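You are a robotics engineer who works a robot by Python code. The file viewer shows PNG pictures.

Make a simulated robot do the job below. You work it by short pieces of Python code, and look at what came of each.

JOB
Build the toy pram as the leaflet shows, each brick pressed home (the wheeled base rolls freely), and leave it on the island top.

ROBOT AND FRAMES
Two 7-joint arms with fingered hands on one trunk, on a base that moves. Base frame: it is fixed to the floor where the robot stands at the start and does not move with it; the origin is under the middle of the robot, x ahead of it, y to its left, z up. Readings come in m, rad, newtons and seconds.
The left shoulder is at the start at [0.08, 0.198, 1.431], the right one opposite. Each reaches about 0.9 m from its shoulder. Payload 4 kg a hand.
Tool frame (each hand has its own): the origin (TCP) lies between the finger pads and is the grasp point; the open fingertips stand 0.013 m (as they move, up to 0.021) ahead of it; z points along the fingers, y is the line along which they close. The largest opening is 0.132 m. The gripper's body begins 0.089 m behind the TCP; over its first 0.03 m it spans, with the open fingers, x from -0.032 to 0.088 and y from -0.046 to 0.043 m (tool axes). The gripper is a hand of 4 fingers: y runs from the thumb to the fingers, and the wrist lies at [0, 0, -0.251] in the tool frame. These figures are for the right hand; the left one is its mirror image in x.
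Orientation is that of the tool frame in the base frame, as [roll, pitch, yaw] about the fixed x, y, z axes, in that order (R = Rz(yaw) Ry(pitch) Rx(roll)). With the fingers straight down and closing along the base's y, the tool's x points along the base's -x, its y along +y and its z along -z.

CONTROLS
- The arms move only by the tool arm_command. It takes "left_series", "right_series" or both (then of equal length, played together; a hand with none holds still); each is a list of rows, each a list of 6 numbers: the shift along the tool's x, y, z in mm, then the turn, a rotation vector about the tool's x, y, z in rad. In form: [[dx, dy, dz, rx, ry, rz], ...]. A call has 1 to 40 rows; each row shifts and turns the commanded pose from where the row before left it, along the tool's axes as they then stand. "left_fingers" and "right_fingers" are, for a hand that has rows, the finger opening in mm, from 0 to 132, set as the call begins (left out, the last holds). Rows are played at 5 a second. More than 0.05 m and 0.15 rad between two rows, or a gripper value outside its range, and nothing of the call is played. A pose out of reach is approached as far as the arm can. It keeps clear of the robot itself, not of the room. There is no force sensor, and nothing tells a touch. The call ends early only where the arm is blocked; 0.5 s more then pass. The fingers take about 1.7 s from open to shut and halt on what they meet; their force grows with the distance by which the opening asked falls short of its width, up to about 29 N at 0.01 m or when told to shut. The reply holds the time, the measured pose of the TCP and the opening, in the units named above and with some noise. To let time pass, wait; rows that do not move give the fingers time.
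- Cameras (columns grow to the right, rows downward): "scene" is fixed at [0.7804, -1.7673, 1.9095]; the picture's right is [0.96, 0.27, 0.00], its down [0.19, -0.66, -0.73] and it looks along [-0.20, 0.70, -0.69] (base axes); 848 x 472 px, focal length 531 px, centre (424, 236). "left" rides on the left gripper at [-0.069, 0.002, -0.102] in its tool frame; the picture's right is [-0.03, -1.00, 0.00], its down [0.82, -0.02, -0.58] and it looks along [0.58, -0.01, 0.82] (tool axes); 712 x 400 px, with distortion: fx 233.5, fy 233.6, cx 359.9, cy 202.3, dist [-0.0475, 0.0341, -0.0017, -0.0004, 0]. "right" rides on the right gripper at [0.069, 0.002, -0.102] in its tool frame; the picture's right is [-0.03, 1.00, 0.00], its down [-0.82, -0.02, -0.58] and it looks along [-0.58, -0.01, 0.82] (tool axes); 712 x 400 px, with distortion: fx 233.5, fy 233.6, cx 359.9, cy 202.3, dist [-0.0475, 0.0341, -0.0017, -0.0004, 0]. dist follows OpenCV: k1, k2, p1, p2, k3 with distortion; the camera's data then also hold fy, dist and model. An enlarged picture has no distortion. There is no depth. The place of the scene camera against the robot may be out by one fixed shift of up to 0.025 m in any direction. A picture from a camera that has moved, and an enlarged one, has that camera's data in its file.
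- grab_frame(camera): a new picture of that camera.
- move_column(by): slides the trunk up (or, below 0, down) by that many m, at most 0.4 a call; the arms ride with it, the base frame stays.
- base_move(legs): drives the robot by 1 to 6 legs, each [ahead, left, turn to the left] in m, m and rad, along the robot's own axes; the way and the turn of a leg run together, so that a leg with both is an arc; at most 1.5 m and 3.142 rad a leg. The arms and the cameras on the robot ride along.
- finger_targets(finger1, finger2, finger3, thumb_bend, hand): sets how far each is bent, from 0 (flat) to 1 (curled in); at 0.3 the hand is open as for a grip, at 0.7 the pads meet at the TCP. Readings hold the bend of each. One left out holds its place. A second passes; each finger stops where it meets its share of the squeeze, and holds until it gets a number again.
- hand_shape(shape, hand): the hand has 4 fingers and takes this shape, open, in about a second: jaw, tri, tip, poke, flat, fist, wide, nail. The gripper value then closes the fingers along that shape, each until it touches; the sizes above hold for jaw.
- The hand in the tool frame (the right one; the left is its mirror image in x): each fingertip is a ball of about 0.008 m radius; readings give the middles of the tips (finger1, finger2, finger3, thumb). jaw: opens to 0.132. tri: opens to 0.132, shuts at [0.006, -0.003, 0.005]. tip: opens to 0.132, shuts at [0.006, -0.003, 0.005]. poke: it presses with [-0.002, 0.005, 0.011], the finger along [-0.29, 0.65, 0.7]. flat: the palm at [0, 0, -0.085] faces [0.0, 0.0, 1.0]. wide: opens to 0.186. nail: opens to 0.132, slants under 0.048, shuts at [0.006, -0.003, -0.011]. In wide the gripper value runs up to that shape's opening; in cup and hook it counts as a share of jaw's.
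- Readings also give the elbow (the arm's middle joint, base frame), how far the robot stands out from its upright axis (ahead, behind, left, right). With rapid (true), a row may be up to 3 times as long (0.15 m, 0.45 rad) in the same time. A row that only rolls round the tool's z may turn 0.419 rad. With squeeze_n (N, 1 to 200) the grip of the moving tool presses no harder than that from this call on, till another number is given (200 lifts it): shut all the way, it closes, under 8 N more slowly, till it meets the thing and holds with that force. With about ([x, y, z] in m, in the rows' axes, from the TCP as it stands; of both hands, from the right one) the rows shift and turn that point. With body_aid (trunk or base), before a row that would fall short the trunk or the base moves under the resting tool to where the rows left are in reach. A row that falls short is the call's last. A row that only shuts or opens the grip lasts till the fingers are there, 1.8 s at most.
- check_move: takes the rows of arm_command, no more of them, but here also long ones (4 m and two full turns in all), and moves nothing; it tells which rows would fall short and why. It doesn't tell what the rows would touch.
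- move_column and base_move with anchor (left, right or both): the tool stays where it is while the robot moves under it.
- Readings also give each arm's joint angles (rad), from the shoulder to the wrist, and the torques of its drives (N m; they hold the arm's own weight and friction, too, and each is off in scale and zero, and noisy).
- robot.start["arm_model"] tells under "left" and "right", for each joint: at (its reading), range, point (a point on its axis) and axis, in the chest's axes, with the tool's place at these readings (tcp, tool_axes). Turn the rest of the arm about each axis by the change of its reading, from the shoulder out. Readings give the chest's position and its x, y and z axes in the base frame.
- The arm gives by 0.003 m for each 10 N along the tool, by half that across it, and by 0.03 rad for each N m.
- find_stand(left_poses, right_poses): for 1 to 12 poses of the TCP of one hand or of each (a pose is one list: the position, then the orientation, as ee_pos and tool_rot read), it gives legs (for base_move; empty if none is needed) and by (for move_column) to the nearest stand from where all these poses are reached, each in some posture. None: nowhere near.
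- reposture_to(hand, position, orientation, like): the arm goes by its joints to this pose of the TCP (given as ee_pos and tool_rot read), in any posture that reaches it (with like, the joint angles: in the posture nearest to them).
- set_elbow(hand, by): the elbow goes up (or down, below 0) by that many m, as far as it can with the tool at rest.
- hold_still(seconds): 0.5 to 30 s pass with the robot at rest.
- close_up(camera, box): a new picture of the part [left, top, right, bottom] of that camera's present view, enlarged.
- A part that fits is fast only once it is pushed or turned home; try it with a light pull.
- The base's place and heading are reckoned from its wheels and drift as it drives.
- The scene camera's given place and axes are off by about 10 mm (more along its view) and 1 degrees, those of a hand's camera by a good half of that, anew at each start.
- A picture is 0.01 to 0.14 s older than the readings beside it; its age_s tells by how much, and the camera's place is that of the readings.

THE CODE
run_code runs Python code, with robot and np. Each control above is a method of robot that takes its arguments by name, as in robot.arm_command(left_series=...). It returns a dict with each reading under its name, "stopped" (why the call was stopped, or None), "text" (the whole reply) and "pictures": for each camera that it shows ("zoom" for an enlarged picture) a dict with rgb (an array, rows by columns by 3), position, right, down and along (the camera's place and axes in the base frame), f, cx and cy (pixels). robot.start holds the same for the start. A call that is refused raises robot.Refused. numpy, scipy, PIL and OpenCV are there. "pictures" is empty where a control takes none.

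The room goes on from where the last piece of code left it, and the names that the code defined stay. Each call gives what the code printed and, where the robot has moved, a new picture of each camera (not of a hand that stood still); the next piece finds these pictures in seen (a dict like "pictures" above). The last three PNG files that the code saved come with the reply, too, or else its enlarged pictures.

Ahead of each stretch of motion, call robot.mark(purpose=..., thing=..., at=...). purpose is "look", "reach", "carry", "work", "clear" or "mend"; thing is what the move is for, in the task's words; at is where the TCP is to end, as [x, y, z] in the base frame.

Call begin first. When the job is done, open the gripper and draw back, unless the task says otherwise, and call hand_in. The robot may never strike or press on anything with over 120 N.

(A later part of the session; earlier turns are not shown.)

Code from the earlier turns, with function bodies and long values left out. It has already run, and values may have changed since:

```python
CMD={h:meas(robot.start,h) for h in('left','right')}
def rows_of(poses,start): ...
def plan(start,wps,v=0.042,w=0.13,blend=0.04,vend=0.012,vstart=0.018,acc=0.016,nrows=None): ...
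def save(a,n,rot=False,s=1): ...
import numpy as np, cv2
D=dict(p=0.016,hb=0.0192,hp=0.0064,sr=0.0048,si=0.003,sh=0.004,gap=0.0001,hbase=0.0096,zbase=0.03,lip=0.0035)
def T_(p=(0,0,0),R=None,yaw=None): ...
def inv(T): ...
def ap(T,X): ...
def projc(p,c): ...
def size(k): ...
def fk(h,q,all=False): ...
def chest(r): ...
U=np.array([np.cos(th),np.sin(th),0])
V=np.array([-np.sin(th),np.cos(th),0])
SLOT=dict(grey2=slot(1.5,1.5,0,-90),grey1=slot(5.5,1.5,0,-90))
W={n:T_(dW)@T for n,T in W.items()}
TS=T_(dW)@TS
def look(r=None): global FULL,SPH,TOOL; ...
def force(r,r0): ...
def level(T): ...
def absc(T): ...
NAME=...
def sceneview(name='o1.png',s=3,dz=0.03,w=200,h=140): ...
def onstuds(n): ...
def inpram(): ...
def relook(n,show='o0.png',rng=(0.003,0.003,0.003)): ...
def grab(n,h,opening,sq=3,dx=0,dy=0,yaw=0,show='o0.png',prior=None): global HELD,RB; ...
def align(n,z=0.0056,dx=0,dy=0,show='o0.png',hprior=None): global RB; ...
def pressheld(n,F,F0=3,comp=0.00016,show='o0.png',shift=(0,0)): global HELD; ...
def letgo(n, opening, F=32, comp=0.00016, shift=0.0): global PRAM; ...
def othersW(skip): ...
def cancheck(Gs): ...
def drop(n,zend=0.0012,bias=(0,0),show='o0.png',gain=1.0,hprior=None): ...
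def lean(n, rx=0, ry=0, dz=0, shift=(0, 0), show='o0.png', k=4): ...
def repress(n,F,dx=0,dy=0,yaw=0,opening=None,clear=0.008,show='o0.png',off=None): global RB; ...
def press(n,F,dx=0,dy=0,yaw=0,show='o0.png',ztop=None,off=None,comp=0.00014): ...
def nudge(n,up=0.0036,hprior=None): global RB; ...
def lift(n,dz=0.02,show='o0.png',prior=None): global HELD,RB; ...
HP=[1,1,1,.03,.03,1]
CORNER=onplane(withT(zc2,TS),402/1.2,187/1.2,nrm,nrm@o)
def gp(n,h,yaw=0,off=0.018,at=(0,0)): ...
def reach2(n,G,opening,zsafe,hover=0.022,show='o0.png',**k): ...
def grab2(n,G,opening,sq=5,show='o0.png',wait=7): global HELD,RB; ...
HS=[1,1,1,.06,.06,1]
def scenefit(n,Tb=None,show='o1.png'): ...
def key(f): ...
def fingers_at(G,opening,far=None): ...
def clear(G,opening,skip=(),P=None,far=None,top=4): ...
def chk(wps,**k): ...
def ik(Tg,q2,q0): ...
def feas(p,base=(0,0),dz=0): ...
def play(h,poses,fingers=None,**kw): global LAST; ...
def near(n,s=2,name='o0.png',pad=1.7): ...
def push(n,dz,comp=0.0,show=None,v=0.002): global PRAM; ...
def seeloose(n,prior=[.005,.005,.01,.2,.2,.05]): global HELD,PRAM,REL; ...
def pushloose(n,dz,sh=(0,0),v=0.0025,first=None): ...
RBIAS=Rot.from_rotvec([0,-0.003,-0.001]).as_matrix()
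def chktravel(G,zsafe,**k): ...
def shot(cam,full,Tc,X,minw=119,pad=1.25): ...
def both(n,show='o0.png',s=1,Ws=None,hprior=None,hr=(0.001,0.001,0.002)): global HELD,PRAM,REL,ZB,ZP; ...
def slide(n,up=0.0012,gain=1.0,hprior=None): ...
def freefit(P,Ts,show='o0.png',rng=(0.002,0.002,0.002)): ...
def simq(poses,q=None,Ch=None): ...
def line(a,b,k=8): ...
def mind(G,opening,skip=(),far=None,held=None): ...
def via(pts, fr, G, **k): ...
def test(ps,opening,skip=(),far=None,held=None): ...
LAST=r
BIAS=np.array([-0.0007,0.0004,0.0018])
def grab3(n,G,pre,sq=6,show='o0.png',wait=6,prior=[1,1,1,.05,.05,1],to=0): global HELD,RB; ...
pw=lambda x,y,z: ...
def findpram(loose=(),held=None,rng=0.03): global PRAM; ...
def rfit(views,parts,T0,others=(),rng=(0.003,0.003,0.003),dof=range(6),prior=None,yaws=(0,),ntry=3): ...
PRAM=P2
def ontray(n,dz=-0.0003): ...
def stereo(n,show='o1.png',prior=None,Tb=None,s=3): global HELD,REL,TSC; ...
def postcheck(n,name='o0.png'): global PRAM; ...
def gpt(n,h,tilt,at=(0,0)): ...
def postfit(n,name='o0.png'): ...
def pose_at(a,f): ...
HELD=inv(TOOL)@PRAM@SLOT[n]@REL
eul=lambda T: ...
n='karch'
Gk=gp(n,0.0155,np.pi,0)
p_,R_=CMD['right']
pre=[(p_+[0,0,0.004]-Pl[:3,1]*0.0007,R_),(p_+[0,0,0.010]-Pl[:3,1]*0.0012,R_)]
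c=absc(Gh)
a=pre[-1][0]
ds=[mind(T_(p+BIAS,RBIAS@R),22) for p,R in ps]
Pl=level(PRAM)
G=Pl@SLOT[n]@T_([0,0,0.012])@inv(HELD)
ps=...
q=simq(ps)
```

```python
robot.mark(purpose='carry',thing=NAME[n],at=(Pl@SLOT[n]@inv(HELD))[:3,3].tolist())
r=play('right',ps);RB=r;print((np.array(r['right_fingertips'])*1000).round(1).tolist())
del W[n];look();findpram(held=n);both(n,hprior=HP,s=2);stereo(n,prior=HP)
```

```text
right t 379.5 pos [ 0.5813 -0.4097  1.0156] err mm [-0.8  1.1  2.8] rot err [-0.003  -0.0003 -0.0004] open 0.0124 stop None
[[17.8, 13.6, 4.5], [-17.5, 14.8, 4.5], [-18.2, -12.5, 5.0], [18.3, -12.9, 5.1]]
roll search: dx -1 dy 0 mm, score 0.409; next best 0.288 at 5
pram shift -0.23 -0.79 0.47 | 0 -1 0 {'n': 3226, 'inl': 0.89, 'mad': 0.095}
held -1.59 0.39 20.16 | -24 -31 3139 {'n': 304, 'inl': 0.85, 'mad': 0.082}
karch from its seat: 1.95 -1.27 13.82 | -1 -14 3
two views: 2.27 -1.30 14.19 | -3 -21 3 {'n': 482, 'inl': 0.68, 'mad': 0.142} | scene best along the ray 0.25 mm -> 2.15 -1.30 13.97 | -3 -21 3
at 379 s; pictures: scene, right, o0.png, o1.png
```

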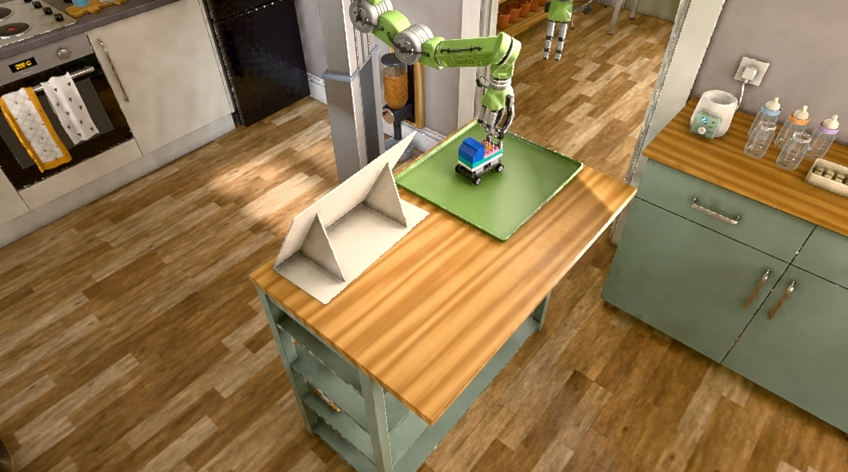

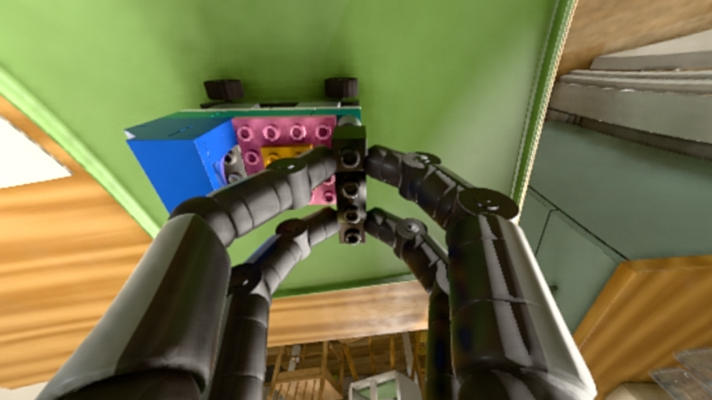

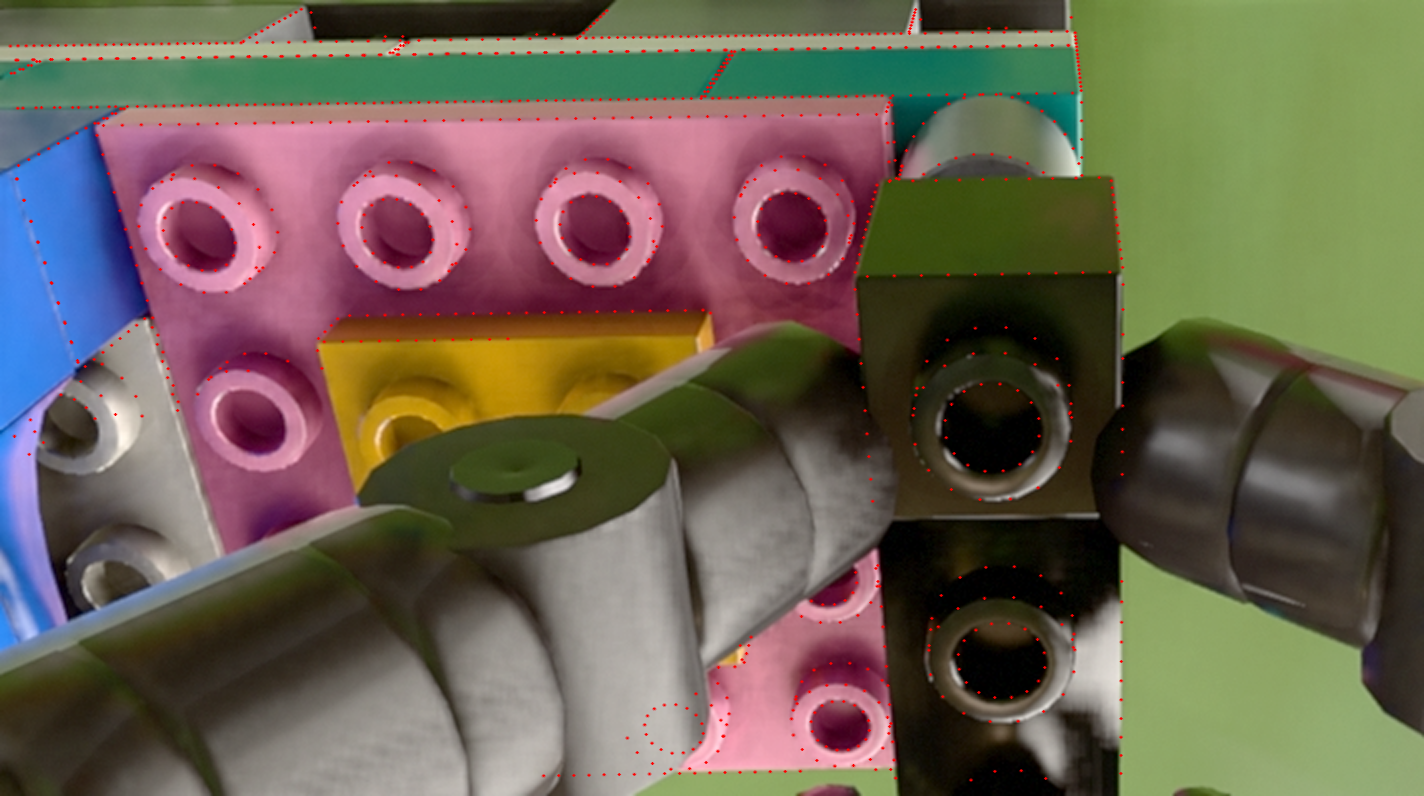

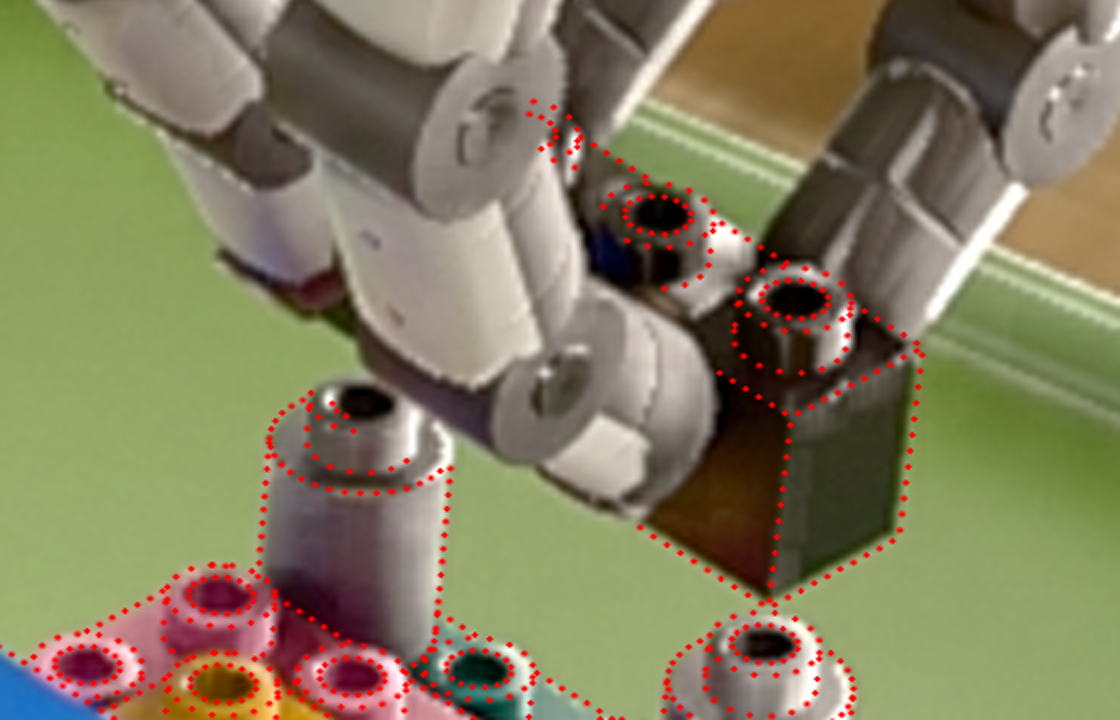

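```python
align(n,z=0.0058,hprior=HP);stereo(n,prior=HP)
```

```text
right t 380.3 pos [ 0.5836 -0.4112  1.0085] err mm [0.6 1.6 4.1] rot err [-0.0023  0.0038  0.0015] open 0.0124 stop None
pram shift 1.31 -0.55 0.10 | 1 1 -1 {'n': 3171, 'inl': 0.9, 'mad': 0.091}
held -1.40 0.47 19.96 | -17 -25 3139 {'n': 304, 'inl': 0.86, 'mad': 0.084}
karch from its seat: -0.15 -0.18 5.84 | -2 0 3
two views: 0.14 -0.12 6.16 | -0 -4 3 {'n': 482, 'inl': 0.68, 'mad': 0.137} | scene best along the ray -0.75 mm -> 0.53 -0.14 6.80 | -0 -4 3
at 380 s; pictures: scene, right, o0.png, o1.png
```

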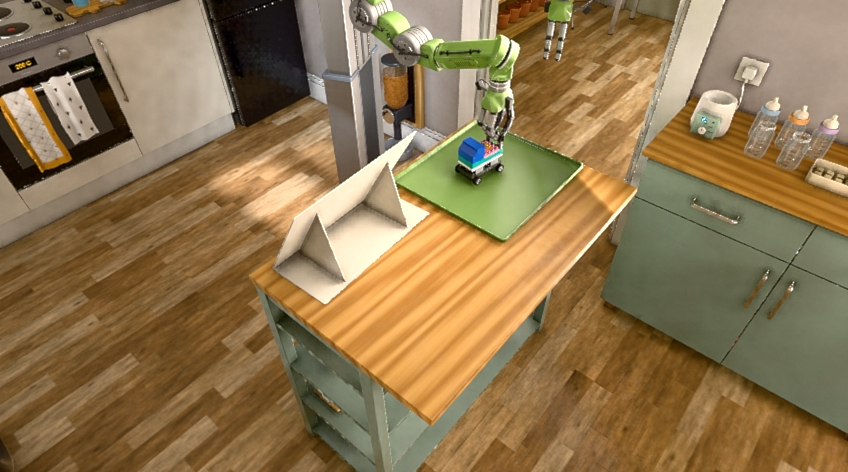

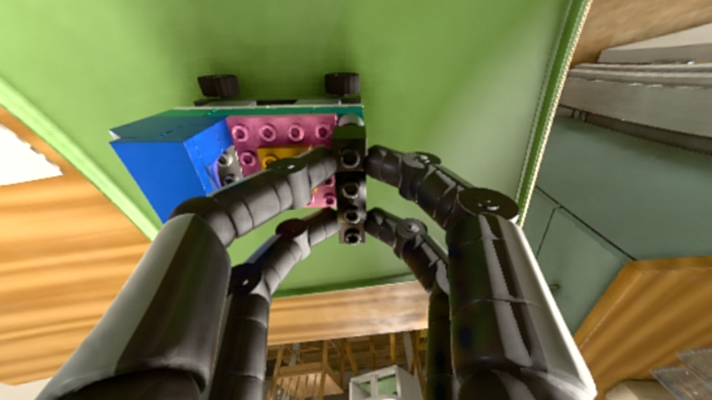

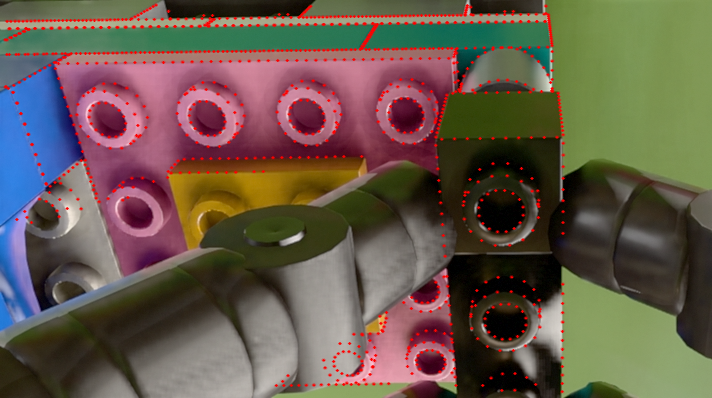

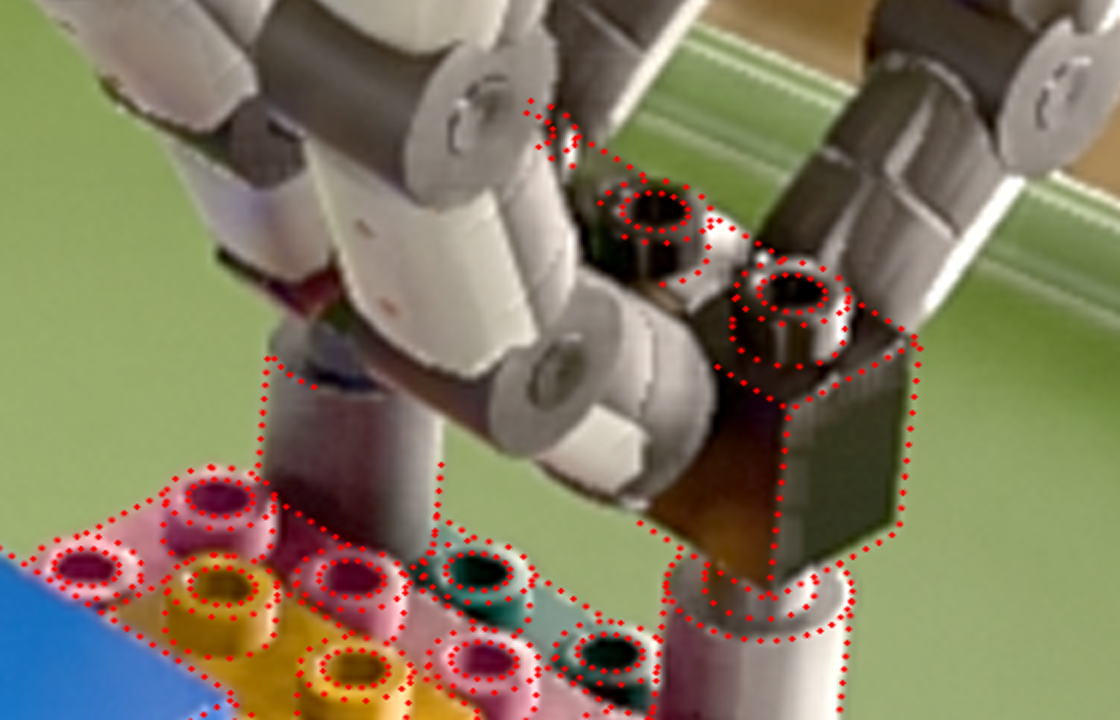

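```python
REL=T_([0.00028,-0.00013,0.0064],yaw=0.003);HELD=inv(TOOL)@PRAM@SLOT[n]@REL
drop(n,zend=0.0021,hprior=HP);stereo(n,prior=HP)
```

```text
right t 381.2 pos [ 0.583  -0.413   1.0065] err mm [-0.2  0.1  6.6] rot err [-0.0026  0.0016  0.0005] open 0.0125 stop None
force 2.7
pram shift -0.97 -0.43 -0.20 | 2 -2 2 {'n': 3090, 'inl': 0.9, 'mad': 0.094}
held -1.43 0.46 19.74 | -21 -22 3138 {'n': 305, 'inl': 0.86, 'mad': 0.088}
karch from its seat: -0.34 0.24 2.88 | -2 5 -2
captured True
two views: 0.02 0.27 3.23 | -0 -1 -1 {'n': 484, 'inl': 0.7, 'mad': 0.135} | scene best along the ray 0.50 mm -> -0.24 0.29 2.80 | -0 -1 -1
at 381 s; pictures: scene, right, o0.png, o1.png
```

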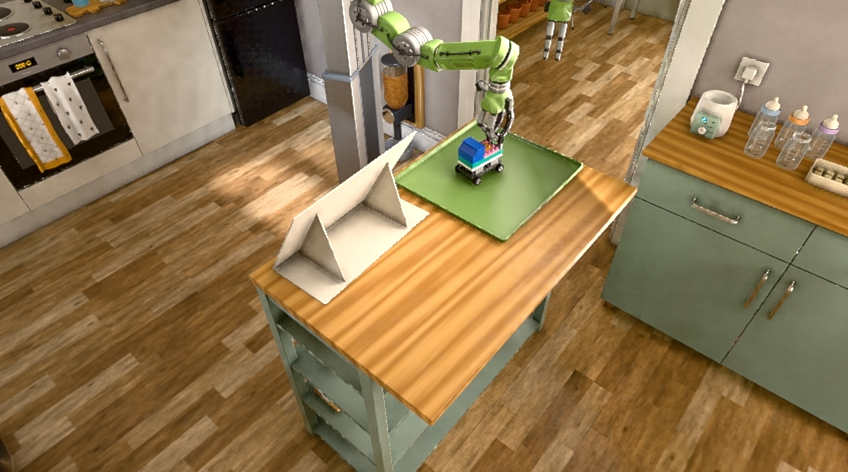

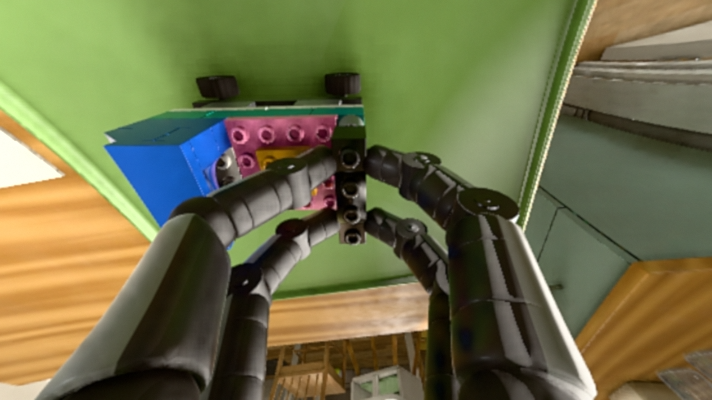

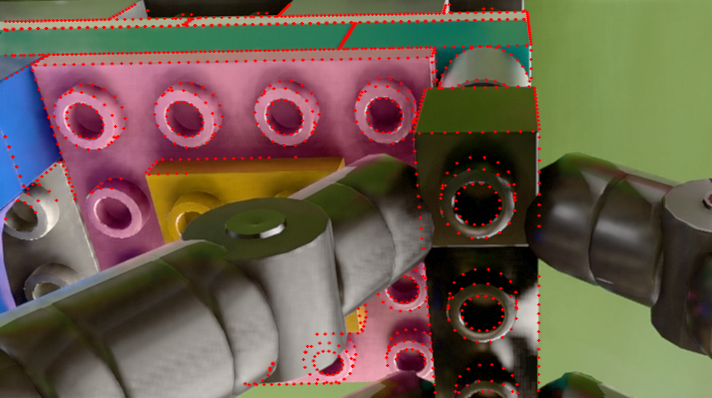

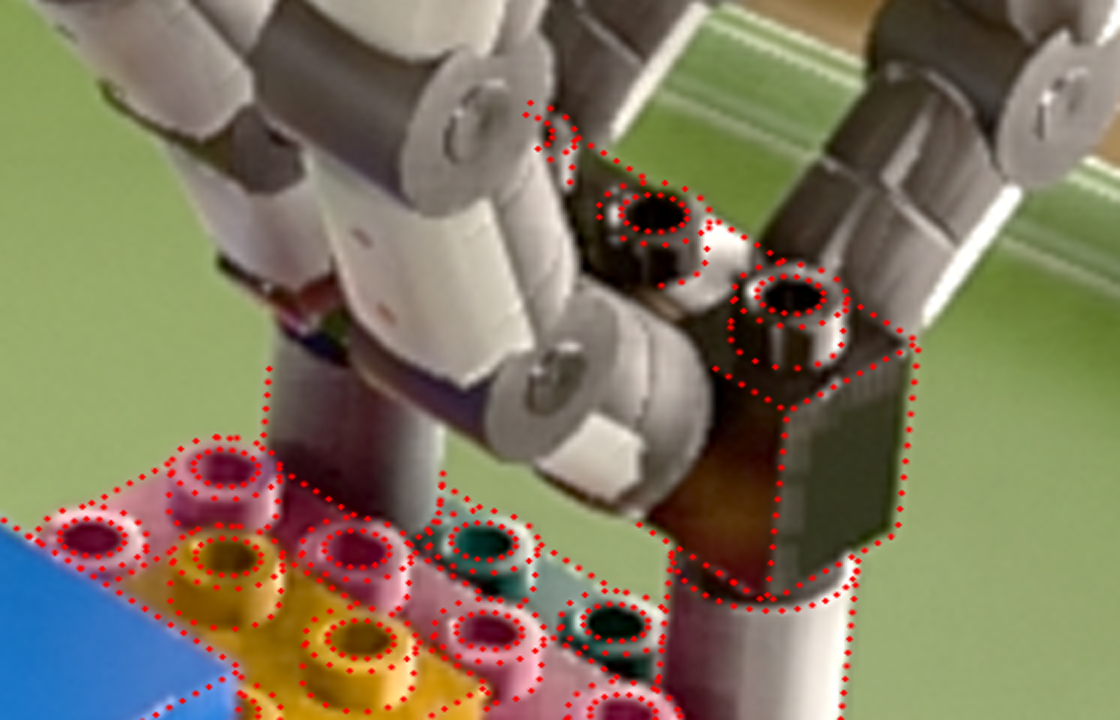

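```python
Pl=level(PRAM);p_,R_=CMD['right'];robot.mark(purpose='work',thing=NAME[n],at=(TOOL[:3,3]-[0,0,0.0031]).tolist())
d=np.array([0,0,-0.0058])-Pl[:3,0]*0.0003+Pl[:3,1]*0.0003
r=play('right',[(p_+d*f,R_) for f in (0.3,0.6,0.85,1)]);print('force',force(r,RB),(np.array(r['right_fingertips'])*1000).round(1).tolist())
look();findpram(held=n);both(n,hprior=HS,s=2);stereo(n,prior=HS)
```

```text
right t 382.4 pos [ 0.5825 -0.4126  1.0018] err mm [-0.2  0.6  7.7] rot err [-0.0037 -0.0001 -0.0005] open 0.0123 stop None
force 7.0 [[17.8, 13.6, 4.5], [-17.5, 14.8, 4.5], [-18.2, -12.5, 5.0], [18.3, -12.9, 5.1]]
roll search: dx -2 dy 0 mm, score 0.427; next best 0.308 at 4
pram shift 1.38 0.95 0.20 | 2 -2 -1 {'n': 3037, 'inl': 0.9, 'mad': 0.094}
held -1.46 0.35 19.41 | -23 -35 3138 {'n': 302, 'inl': 0.87, 'mad': 0.086}
karch from its seat: -0.48 0.17 -0.41 | 7 10 -2
two views: -0.30 0.21 -0.25 | 9 6 -2 {'n': 487, 'inl': 0.69, 'mad': 0.131} | scene best along the ray 0.25 mm -> -0.43 0.22 -0.46 | 9 6 -2
at 382 s; pictures: scene, right, o0.png, o1.png
```

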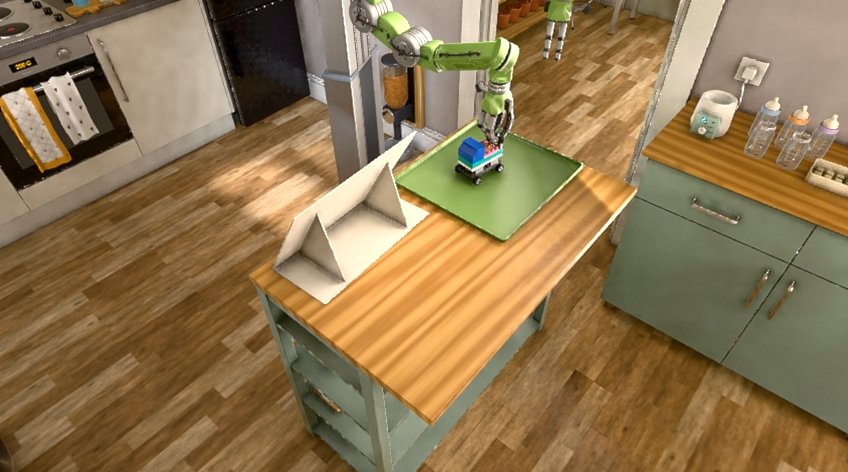

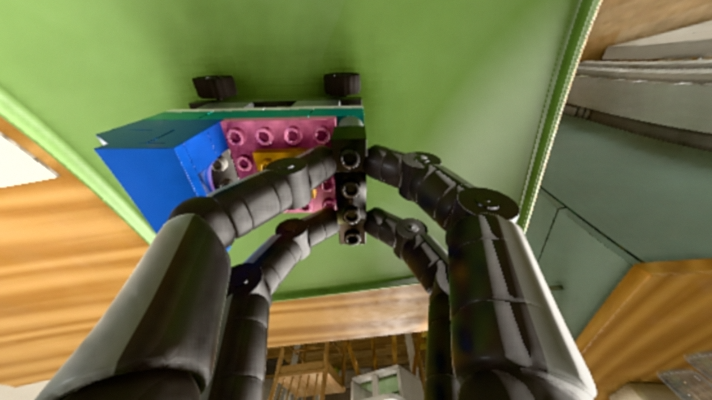

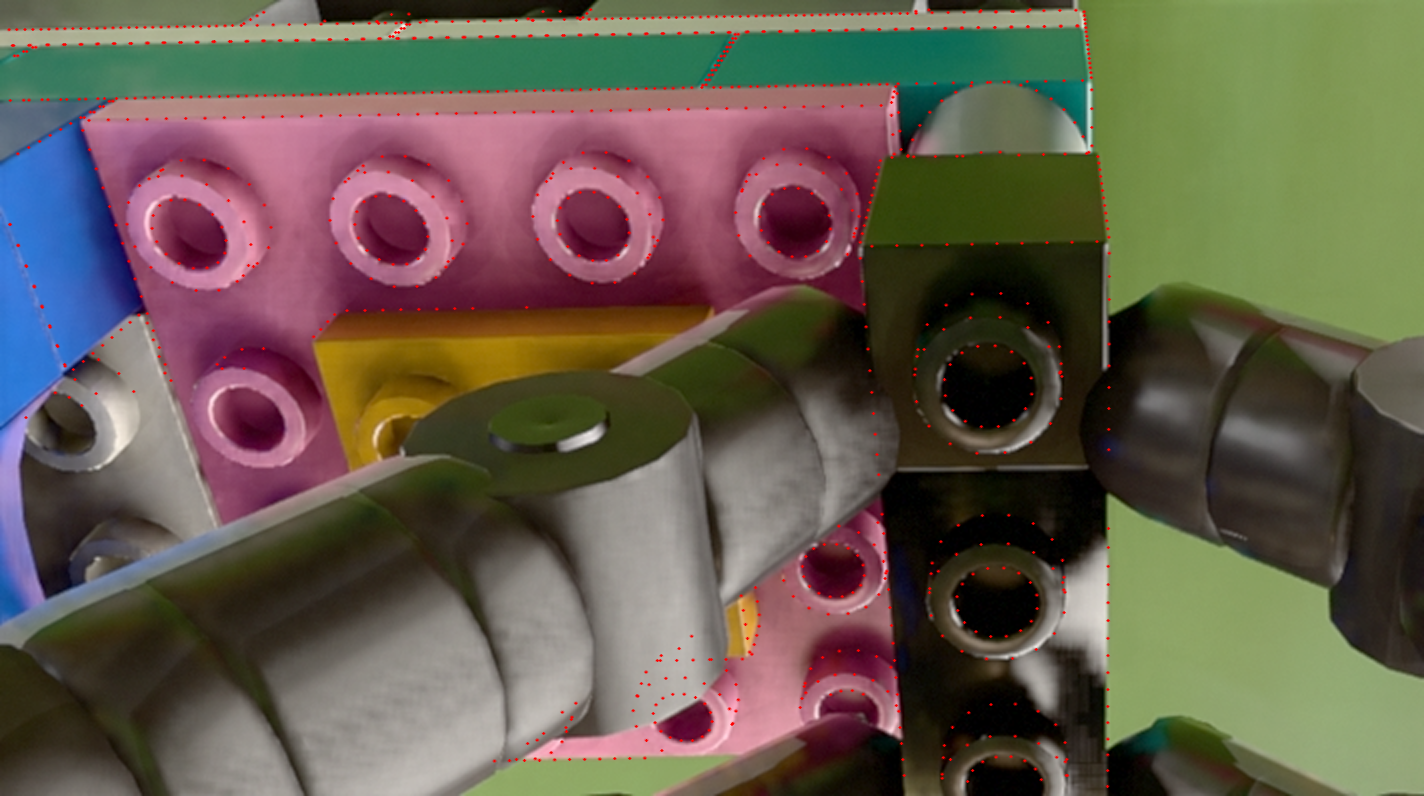

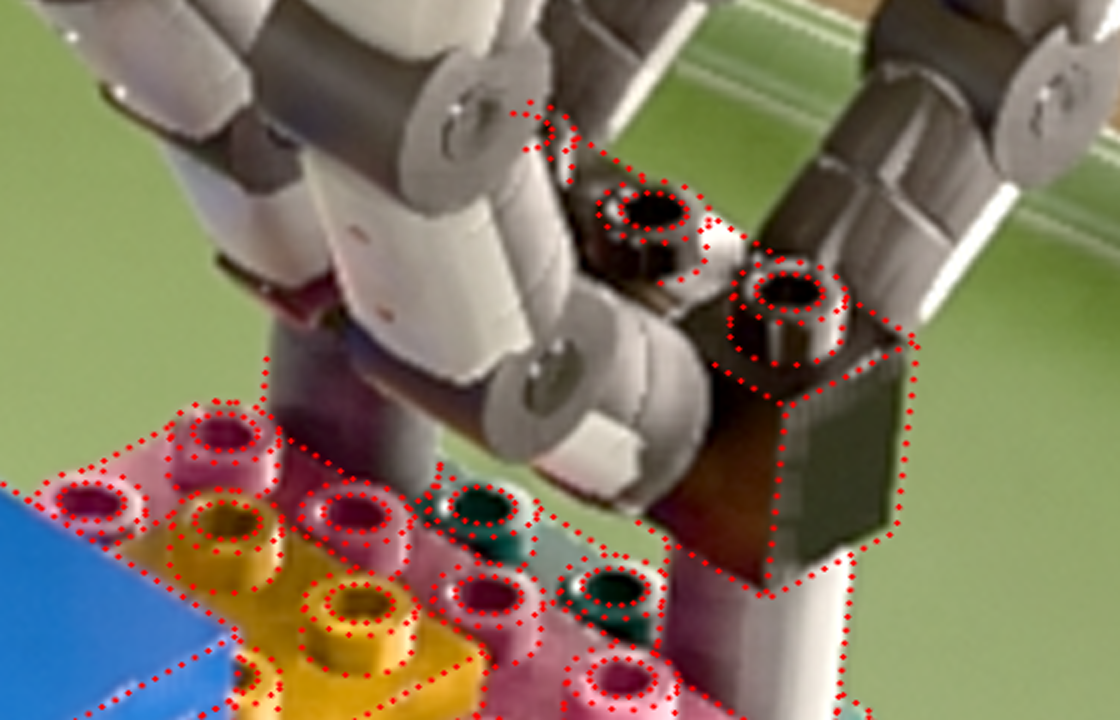

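```python
p_,R_=CMD['right'];d=np.array([0,0,-0.0012])
r=play('right',[(p_+d,R_)]);print('force',force(r,RB))
look();both(n,hprior=HS,s=2);stereo(n,prior=HS)
```

```text
right t 382.8 pos [ 0.5828 -0.4123  1.0015] err mm [0.1 0.9 8.6] rot err [-0.0037 -0.0001 -0.0005] open 0.0129 stop None
force 8.1
pram shift 0.34 -0.06 -0.08 | 2 -1 1 {'n': 3049, 'inl': 0.9, 'mad': 0.097}
held -1.41 0.30 19.27 | -24 -35 3136 {'n': 303, 'inl': 0.85, 'mad': 0.081}
karch from its seat: -0.50 0.17 -0.46 | 6 11 -1
two views: -0.32 0.21 -0.27 | 8 7 -2 {'n': 488, 'inl': 0.7, 'mad': 0.146} | scene best along the ray 0.25 mm -> -0.45 0.22 -0.48 | 8 7 -2
at 383 s; pictures: scene, o0.png, o1.png
```

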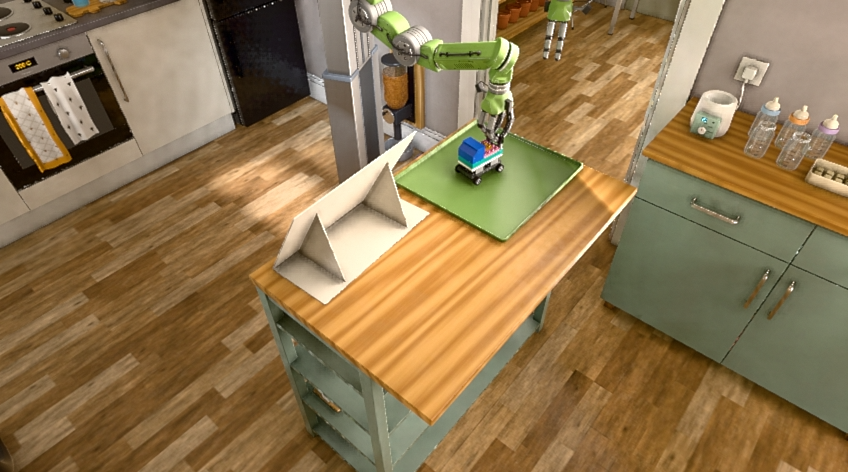

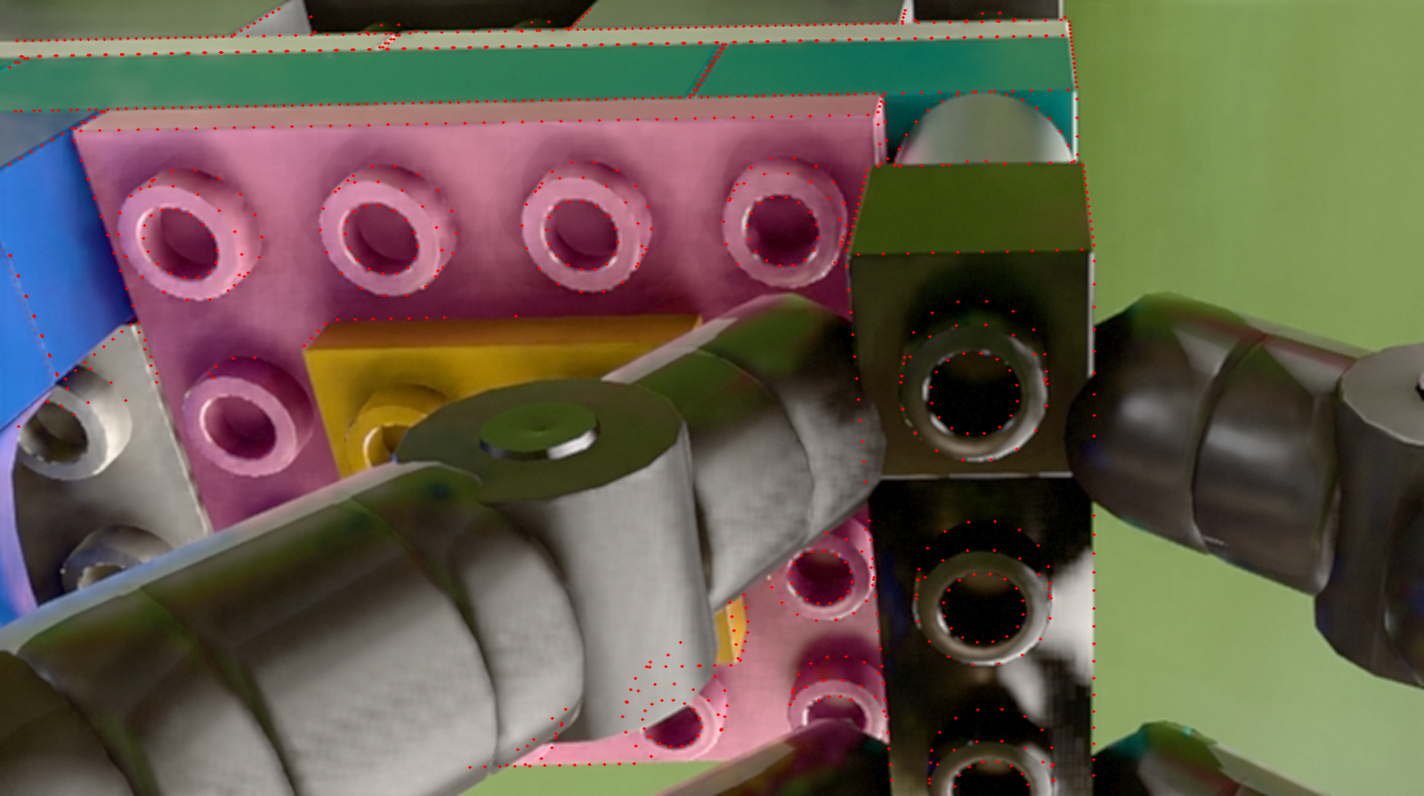

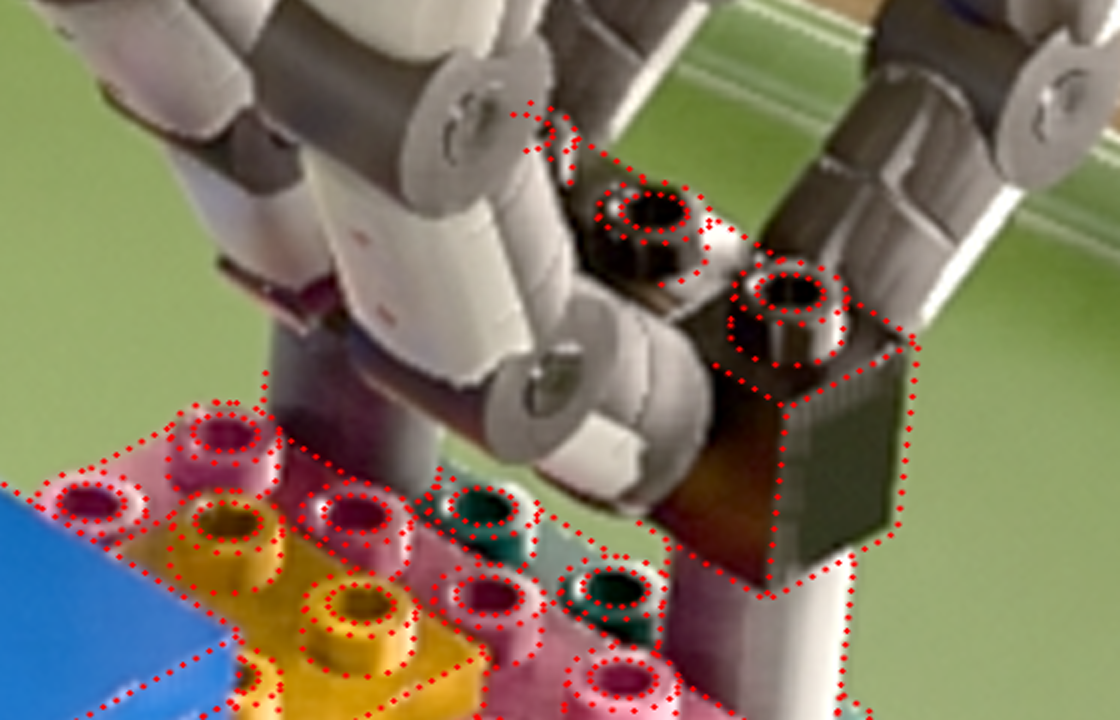

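```python
import os, glob
print(sorted((f,os.path.getsize(f)//1000) for f in glob.glob('*.png')), os.getcwd())
print(D,size('base'))
Pl=level(PRAM);Uv=np.r_[U[:2],0];Vv=np.r_[V[:2],0];print('pram u v',Pl[:3,3]@Uv,Pl[:3,3]@Vv,Pl[2,3])
Gp=Pl@T_([-0.003,0,0.039])@T_([0,0,0],np.diag([1,-1,-1.0]))
yawV=np.arctan2(Vv[1],Vv[0])
for u,v in ((0.80,-0.53),(0.82,-0.535),(0.84,-0.54)):
    Pd=T_(Uv*u+Vv*v+[0,0,Pl[2,3]-0.003],yaw=yawV);Gd=Pd@inv(Pl)@Gp
    ps=plan(CMD['right'],[absc(T_([0,0,0.08])@Gp),absc(T_([0,0,0.05])@Gd),absc(Gd)])
    r=robot.check_move(right_series=rows_of(ps,CMD['right']));print(u,v,Gd[:3,3].round(3),r['text'].split('right fingertips')[0],simq(ps)[-1].round(2))
F=robot.grab_frame(camera='scene')['pictures']['scene']
import cv2
img=F['rgb'].copy()
def dr(X,col):
    uv=projc(F,ap(inv(TS),np.array(X)));cv2.polylines(img,[np.round(uv).astype(np.int32)],True,col,1)
Pd=T_(Uv*0.82+Vv*-0.535+[0,0,0.883],yaw=yawV);dr(ap(Pd,[[-.08,-.05,0],[.08,-.05,0],[.08,.05,0],[-.08,.05,0]]),(255,0,0))
dr([Uv*u+Vv*v+[0,0,0.893] for u,v in((0.5,-0.42),(0.94,-0.42),(0.94,0.034),(0.5,0.034))],(0,0,255))
dr([Uv*u+Vv*v+[0,0,0.883] for u,v in((0.49,-0.93),(1.11,-0.93),(1.11,0.04),(0.49,0.04))],(0,0,255))
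save(img[100:440,230:660],'o0.png',s=3)
```

```text
[('all.png', 1178), ('b.png', 488), ('o0.png', 1090), ('o1.png', 698), ('o2.png', 546), ('s2.png', 969), ('s3.png', 1026), ('s45.png', 1041), ('s6.png', 955), ('s7.png', 973), ('s8.png', 1037), ('s9.png', 973), ('sf.png', 859), ('st.png', 972), ('sz0.png', 1608), ('sz1.png', 1555), ('sz2.png', 1529), ('top.png', 1173)] /workdir/runs/start0
{'p': 0.016, 'hb': 0.0192, 'hp': 0.0064, 'sr': 0.0047, 'si': 0.0028, 'sh': 0.0041, 'gap': 0.00014, 'hbase': 0.0096, 'zbase': np.float64(0.032015525959901724), 'lip': 0.0067} (0.12772, 0.06372, 0.0096)
pram u v 0.6905711315901529 -0.19684103546622517 0.9182282836931206
0.8 -0.53 [ 0.517 -0.811  0.954] right hand would fall short: row 22, 23 (row 22: the arm is stretched; short by 0.033 m and 0.0 rad; the last pose is in reach with the trunk moved by -0.1 m; with body_aid the robot looks for a place from which the rows are in reach)
 [ 1.    1.5  -0.81  0.67  2.65  1.63  2.07]
0.82 -0.535 [ 0.533 -0.823  0.954] right hand would fall short: row 21, 22, 23 (row 21: the arm is stretched; short by 0.022 m and 0.017 rad; no clear posture reaches the last pose from here; it does with the base 0.071 m ahead and -0.071 to the left; it does with the tool turned by [-0.489, -0.192, 0.0] rad about the base axes; with body_aid the robot looks for a place from which the rows are in reach)
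 [-37.18 -28.93  37.59  -2.35  22.16  12.19   2.71]
0.84 -0.54 [ 0.549 -0.836  0.954] right hand would fall short: row 21, 22, 23 (row 21: the arm is stretched; short by 0.043 m and 0.017 rad; no clear posture reaches the last pose from here; it does with the base 0.0 m ahead and -0.1 to the left and the trunk moved by -0.15; with body_aid the robot looks for a place from which the rows are in reach)
 [0.98 0.03 0.42 1.9  2.18 2.87 1.65]
at 383 s; pictures: scene, o0.png
```

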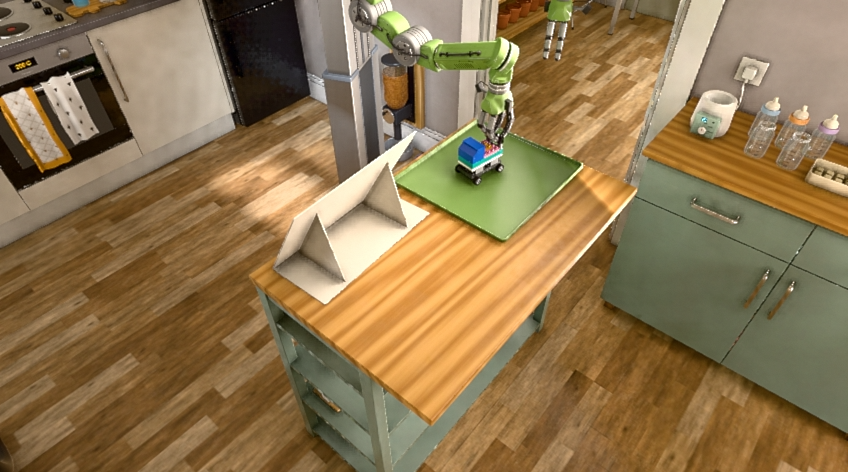

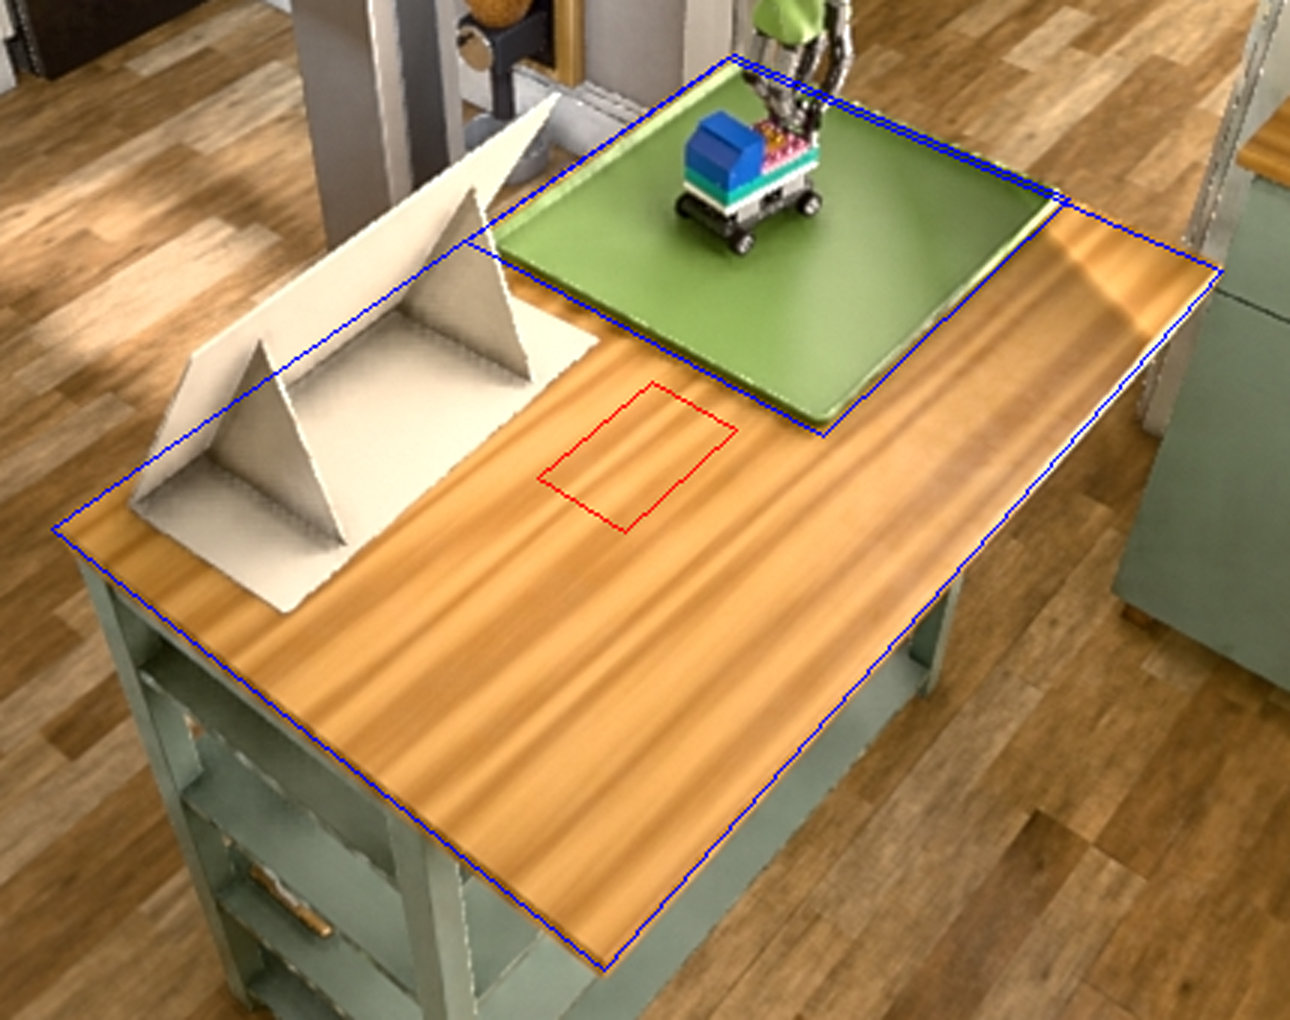

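View /workdir/runs/start0/all.png

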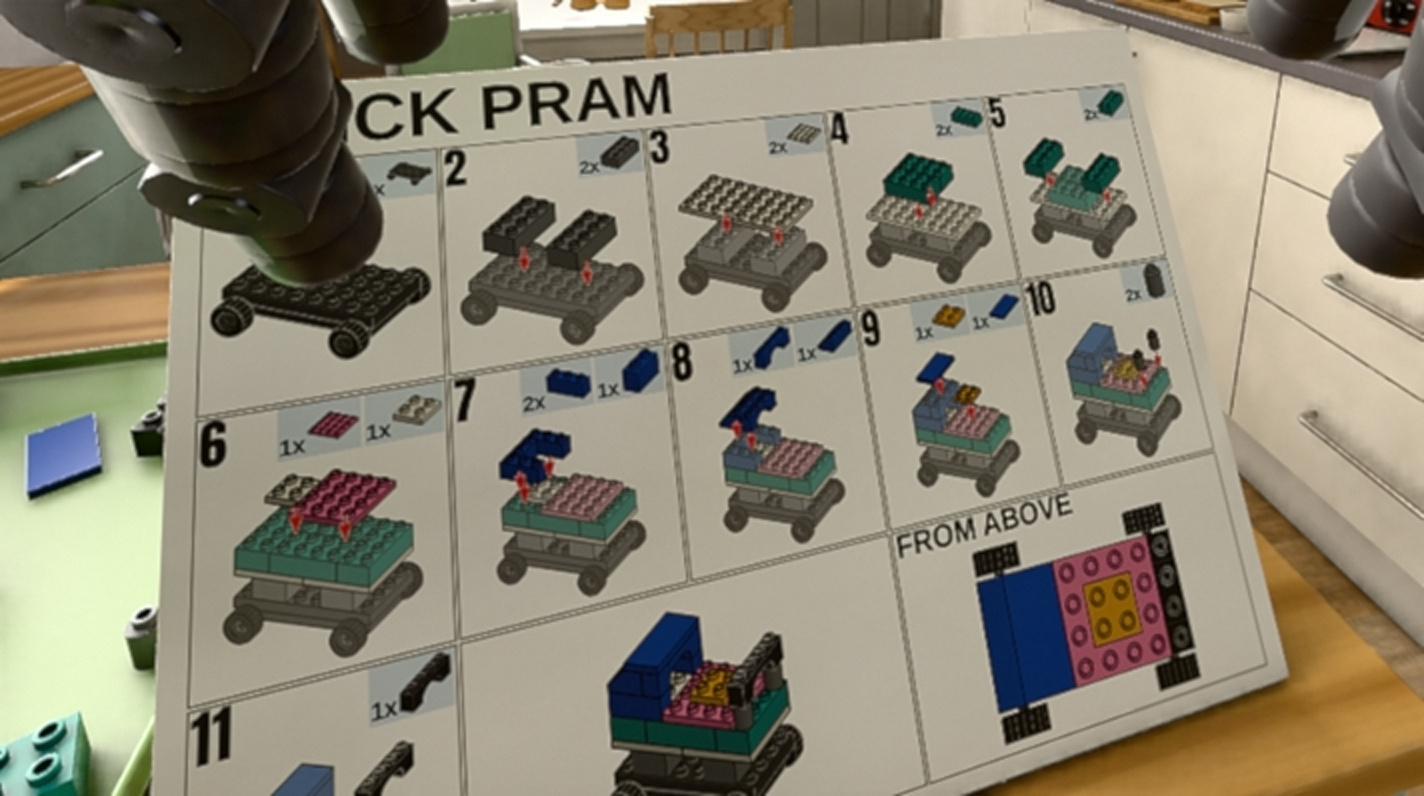

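View /workdir/runs/start0/sf.png

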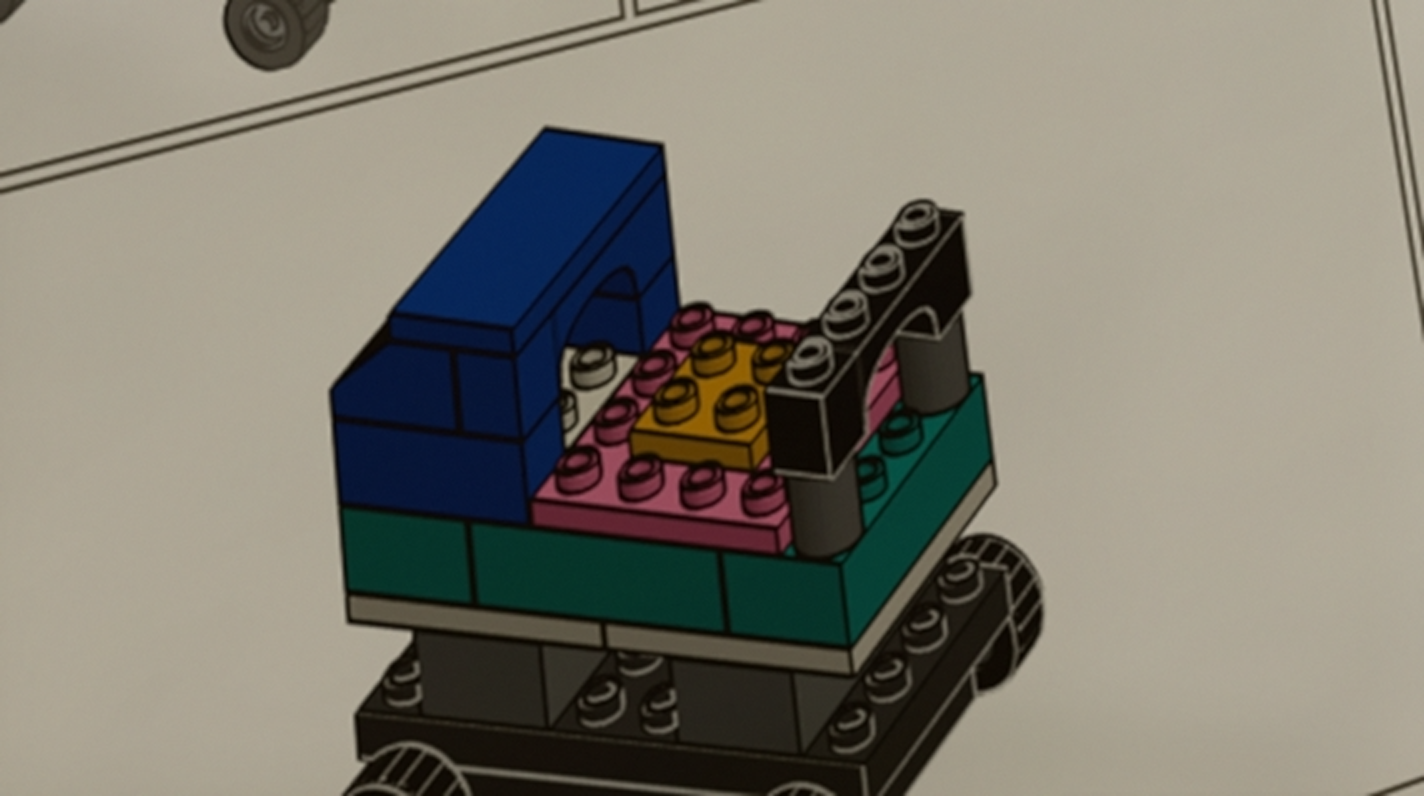

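```python
import linecache
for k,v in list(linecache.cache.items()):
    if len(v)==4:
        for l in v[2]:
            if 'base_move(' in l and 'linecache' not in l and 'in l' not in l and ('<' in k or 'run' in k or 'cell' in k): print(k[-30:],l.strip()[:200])
print(CORNER,np.array(CORNER)@Uv,np.array(CORNER)@Vv)
def armclear(q,Ch):
    Tt,pts=fk('right',q,all=True);P=ap(Ch,np.r_[pts[1:],[Tt[:3,3]]]);E=np.array([np.array(CORNER)-Vv*s for s in np.linspace(0,0.45,46)]);out=[]
    for a,b in zip(P[:-1],P[1:]):
        X=a+np.linspace(0,1,15)[:,None]*(b-a);out.append(np.linalg.norm(X[:,None]-E[None],axis=2).min())
    return np.array(out),P
for fw in (0.06,0.08):
  Ch=T_(Uv*fw)@chest(LAST)
  for u,v in ((0.78,-0.515),(0.80,-0.515),(0.82,-0.515),(0.84,-0.515)):
    Pd=T_(Uv*u+Vv*v+[0,0,Pl[2,3]-0.003],yaw=yawV);Gd=Pd@inv(Pl)@Gp
    sh=T_(-Uv*fw)
    ps=plan(CMD['right'],[absc(T_([0,0,0.08])@Gp),absc(sh@T_([0,0,0.05])@Gd),absc(sh@Gd)])
    tx=robot.check_move(right_series=rows_of(ps,CMD['right']))['text'].split('right fingertips')[0][:90]
    q=simq(ps)[-1];d,P=armclear(q,Ch);print(fw,u,v,tx.strip(),q.round(2),d.round(3))
print((np.c_[P@Uv,P@Vv,P[:,2]]).round(3))
```

```text
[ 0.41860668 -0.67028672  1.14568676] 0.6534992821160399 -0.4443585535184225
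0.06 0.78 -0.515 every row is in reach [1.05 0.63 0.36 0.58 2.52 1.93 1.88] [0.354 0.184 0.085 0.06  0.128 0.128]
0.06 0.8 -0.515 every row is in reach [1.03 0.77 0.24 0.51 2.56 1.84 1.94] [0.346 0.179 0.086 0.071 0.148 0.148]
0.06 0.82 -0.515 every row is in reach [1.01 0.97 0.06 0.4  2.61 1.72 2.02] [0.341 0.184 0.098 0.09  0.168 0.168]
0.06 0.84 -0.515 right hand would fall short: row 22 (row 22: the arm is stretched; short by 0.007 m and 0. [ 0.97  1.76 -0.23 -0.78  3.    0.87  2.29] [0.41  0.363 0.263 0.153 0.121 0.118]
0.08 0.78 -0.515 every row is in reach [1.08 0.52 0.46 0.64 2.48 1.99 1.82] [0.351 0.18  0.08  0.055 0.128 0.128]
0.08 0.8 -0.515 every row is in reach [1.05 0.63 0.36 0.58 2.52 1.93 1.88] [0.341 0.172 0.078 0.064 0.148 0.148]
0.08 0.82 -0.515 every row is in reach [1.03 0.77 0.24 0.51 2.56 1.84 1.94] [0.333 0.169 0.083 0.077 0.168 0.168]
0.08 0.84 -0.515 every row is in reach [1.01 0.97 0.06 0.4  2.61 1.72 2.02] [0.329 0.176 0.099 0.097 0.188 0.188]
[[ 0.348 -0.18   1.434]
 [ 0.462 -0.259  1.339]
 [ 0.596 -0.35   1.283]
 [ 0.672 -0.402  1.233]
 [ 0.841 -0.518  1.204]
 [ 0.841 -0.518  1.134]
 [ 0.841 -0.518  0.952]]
at 383 s; pictures: scene
```

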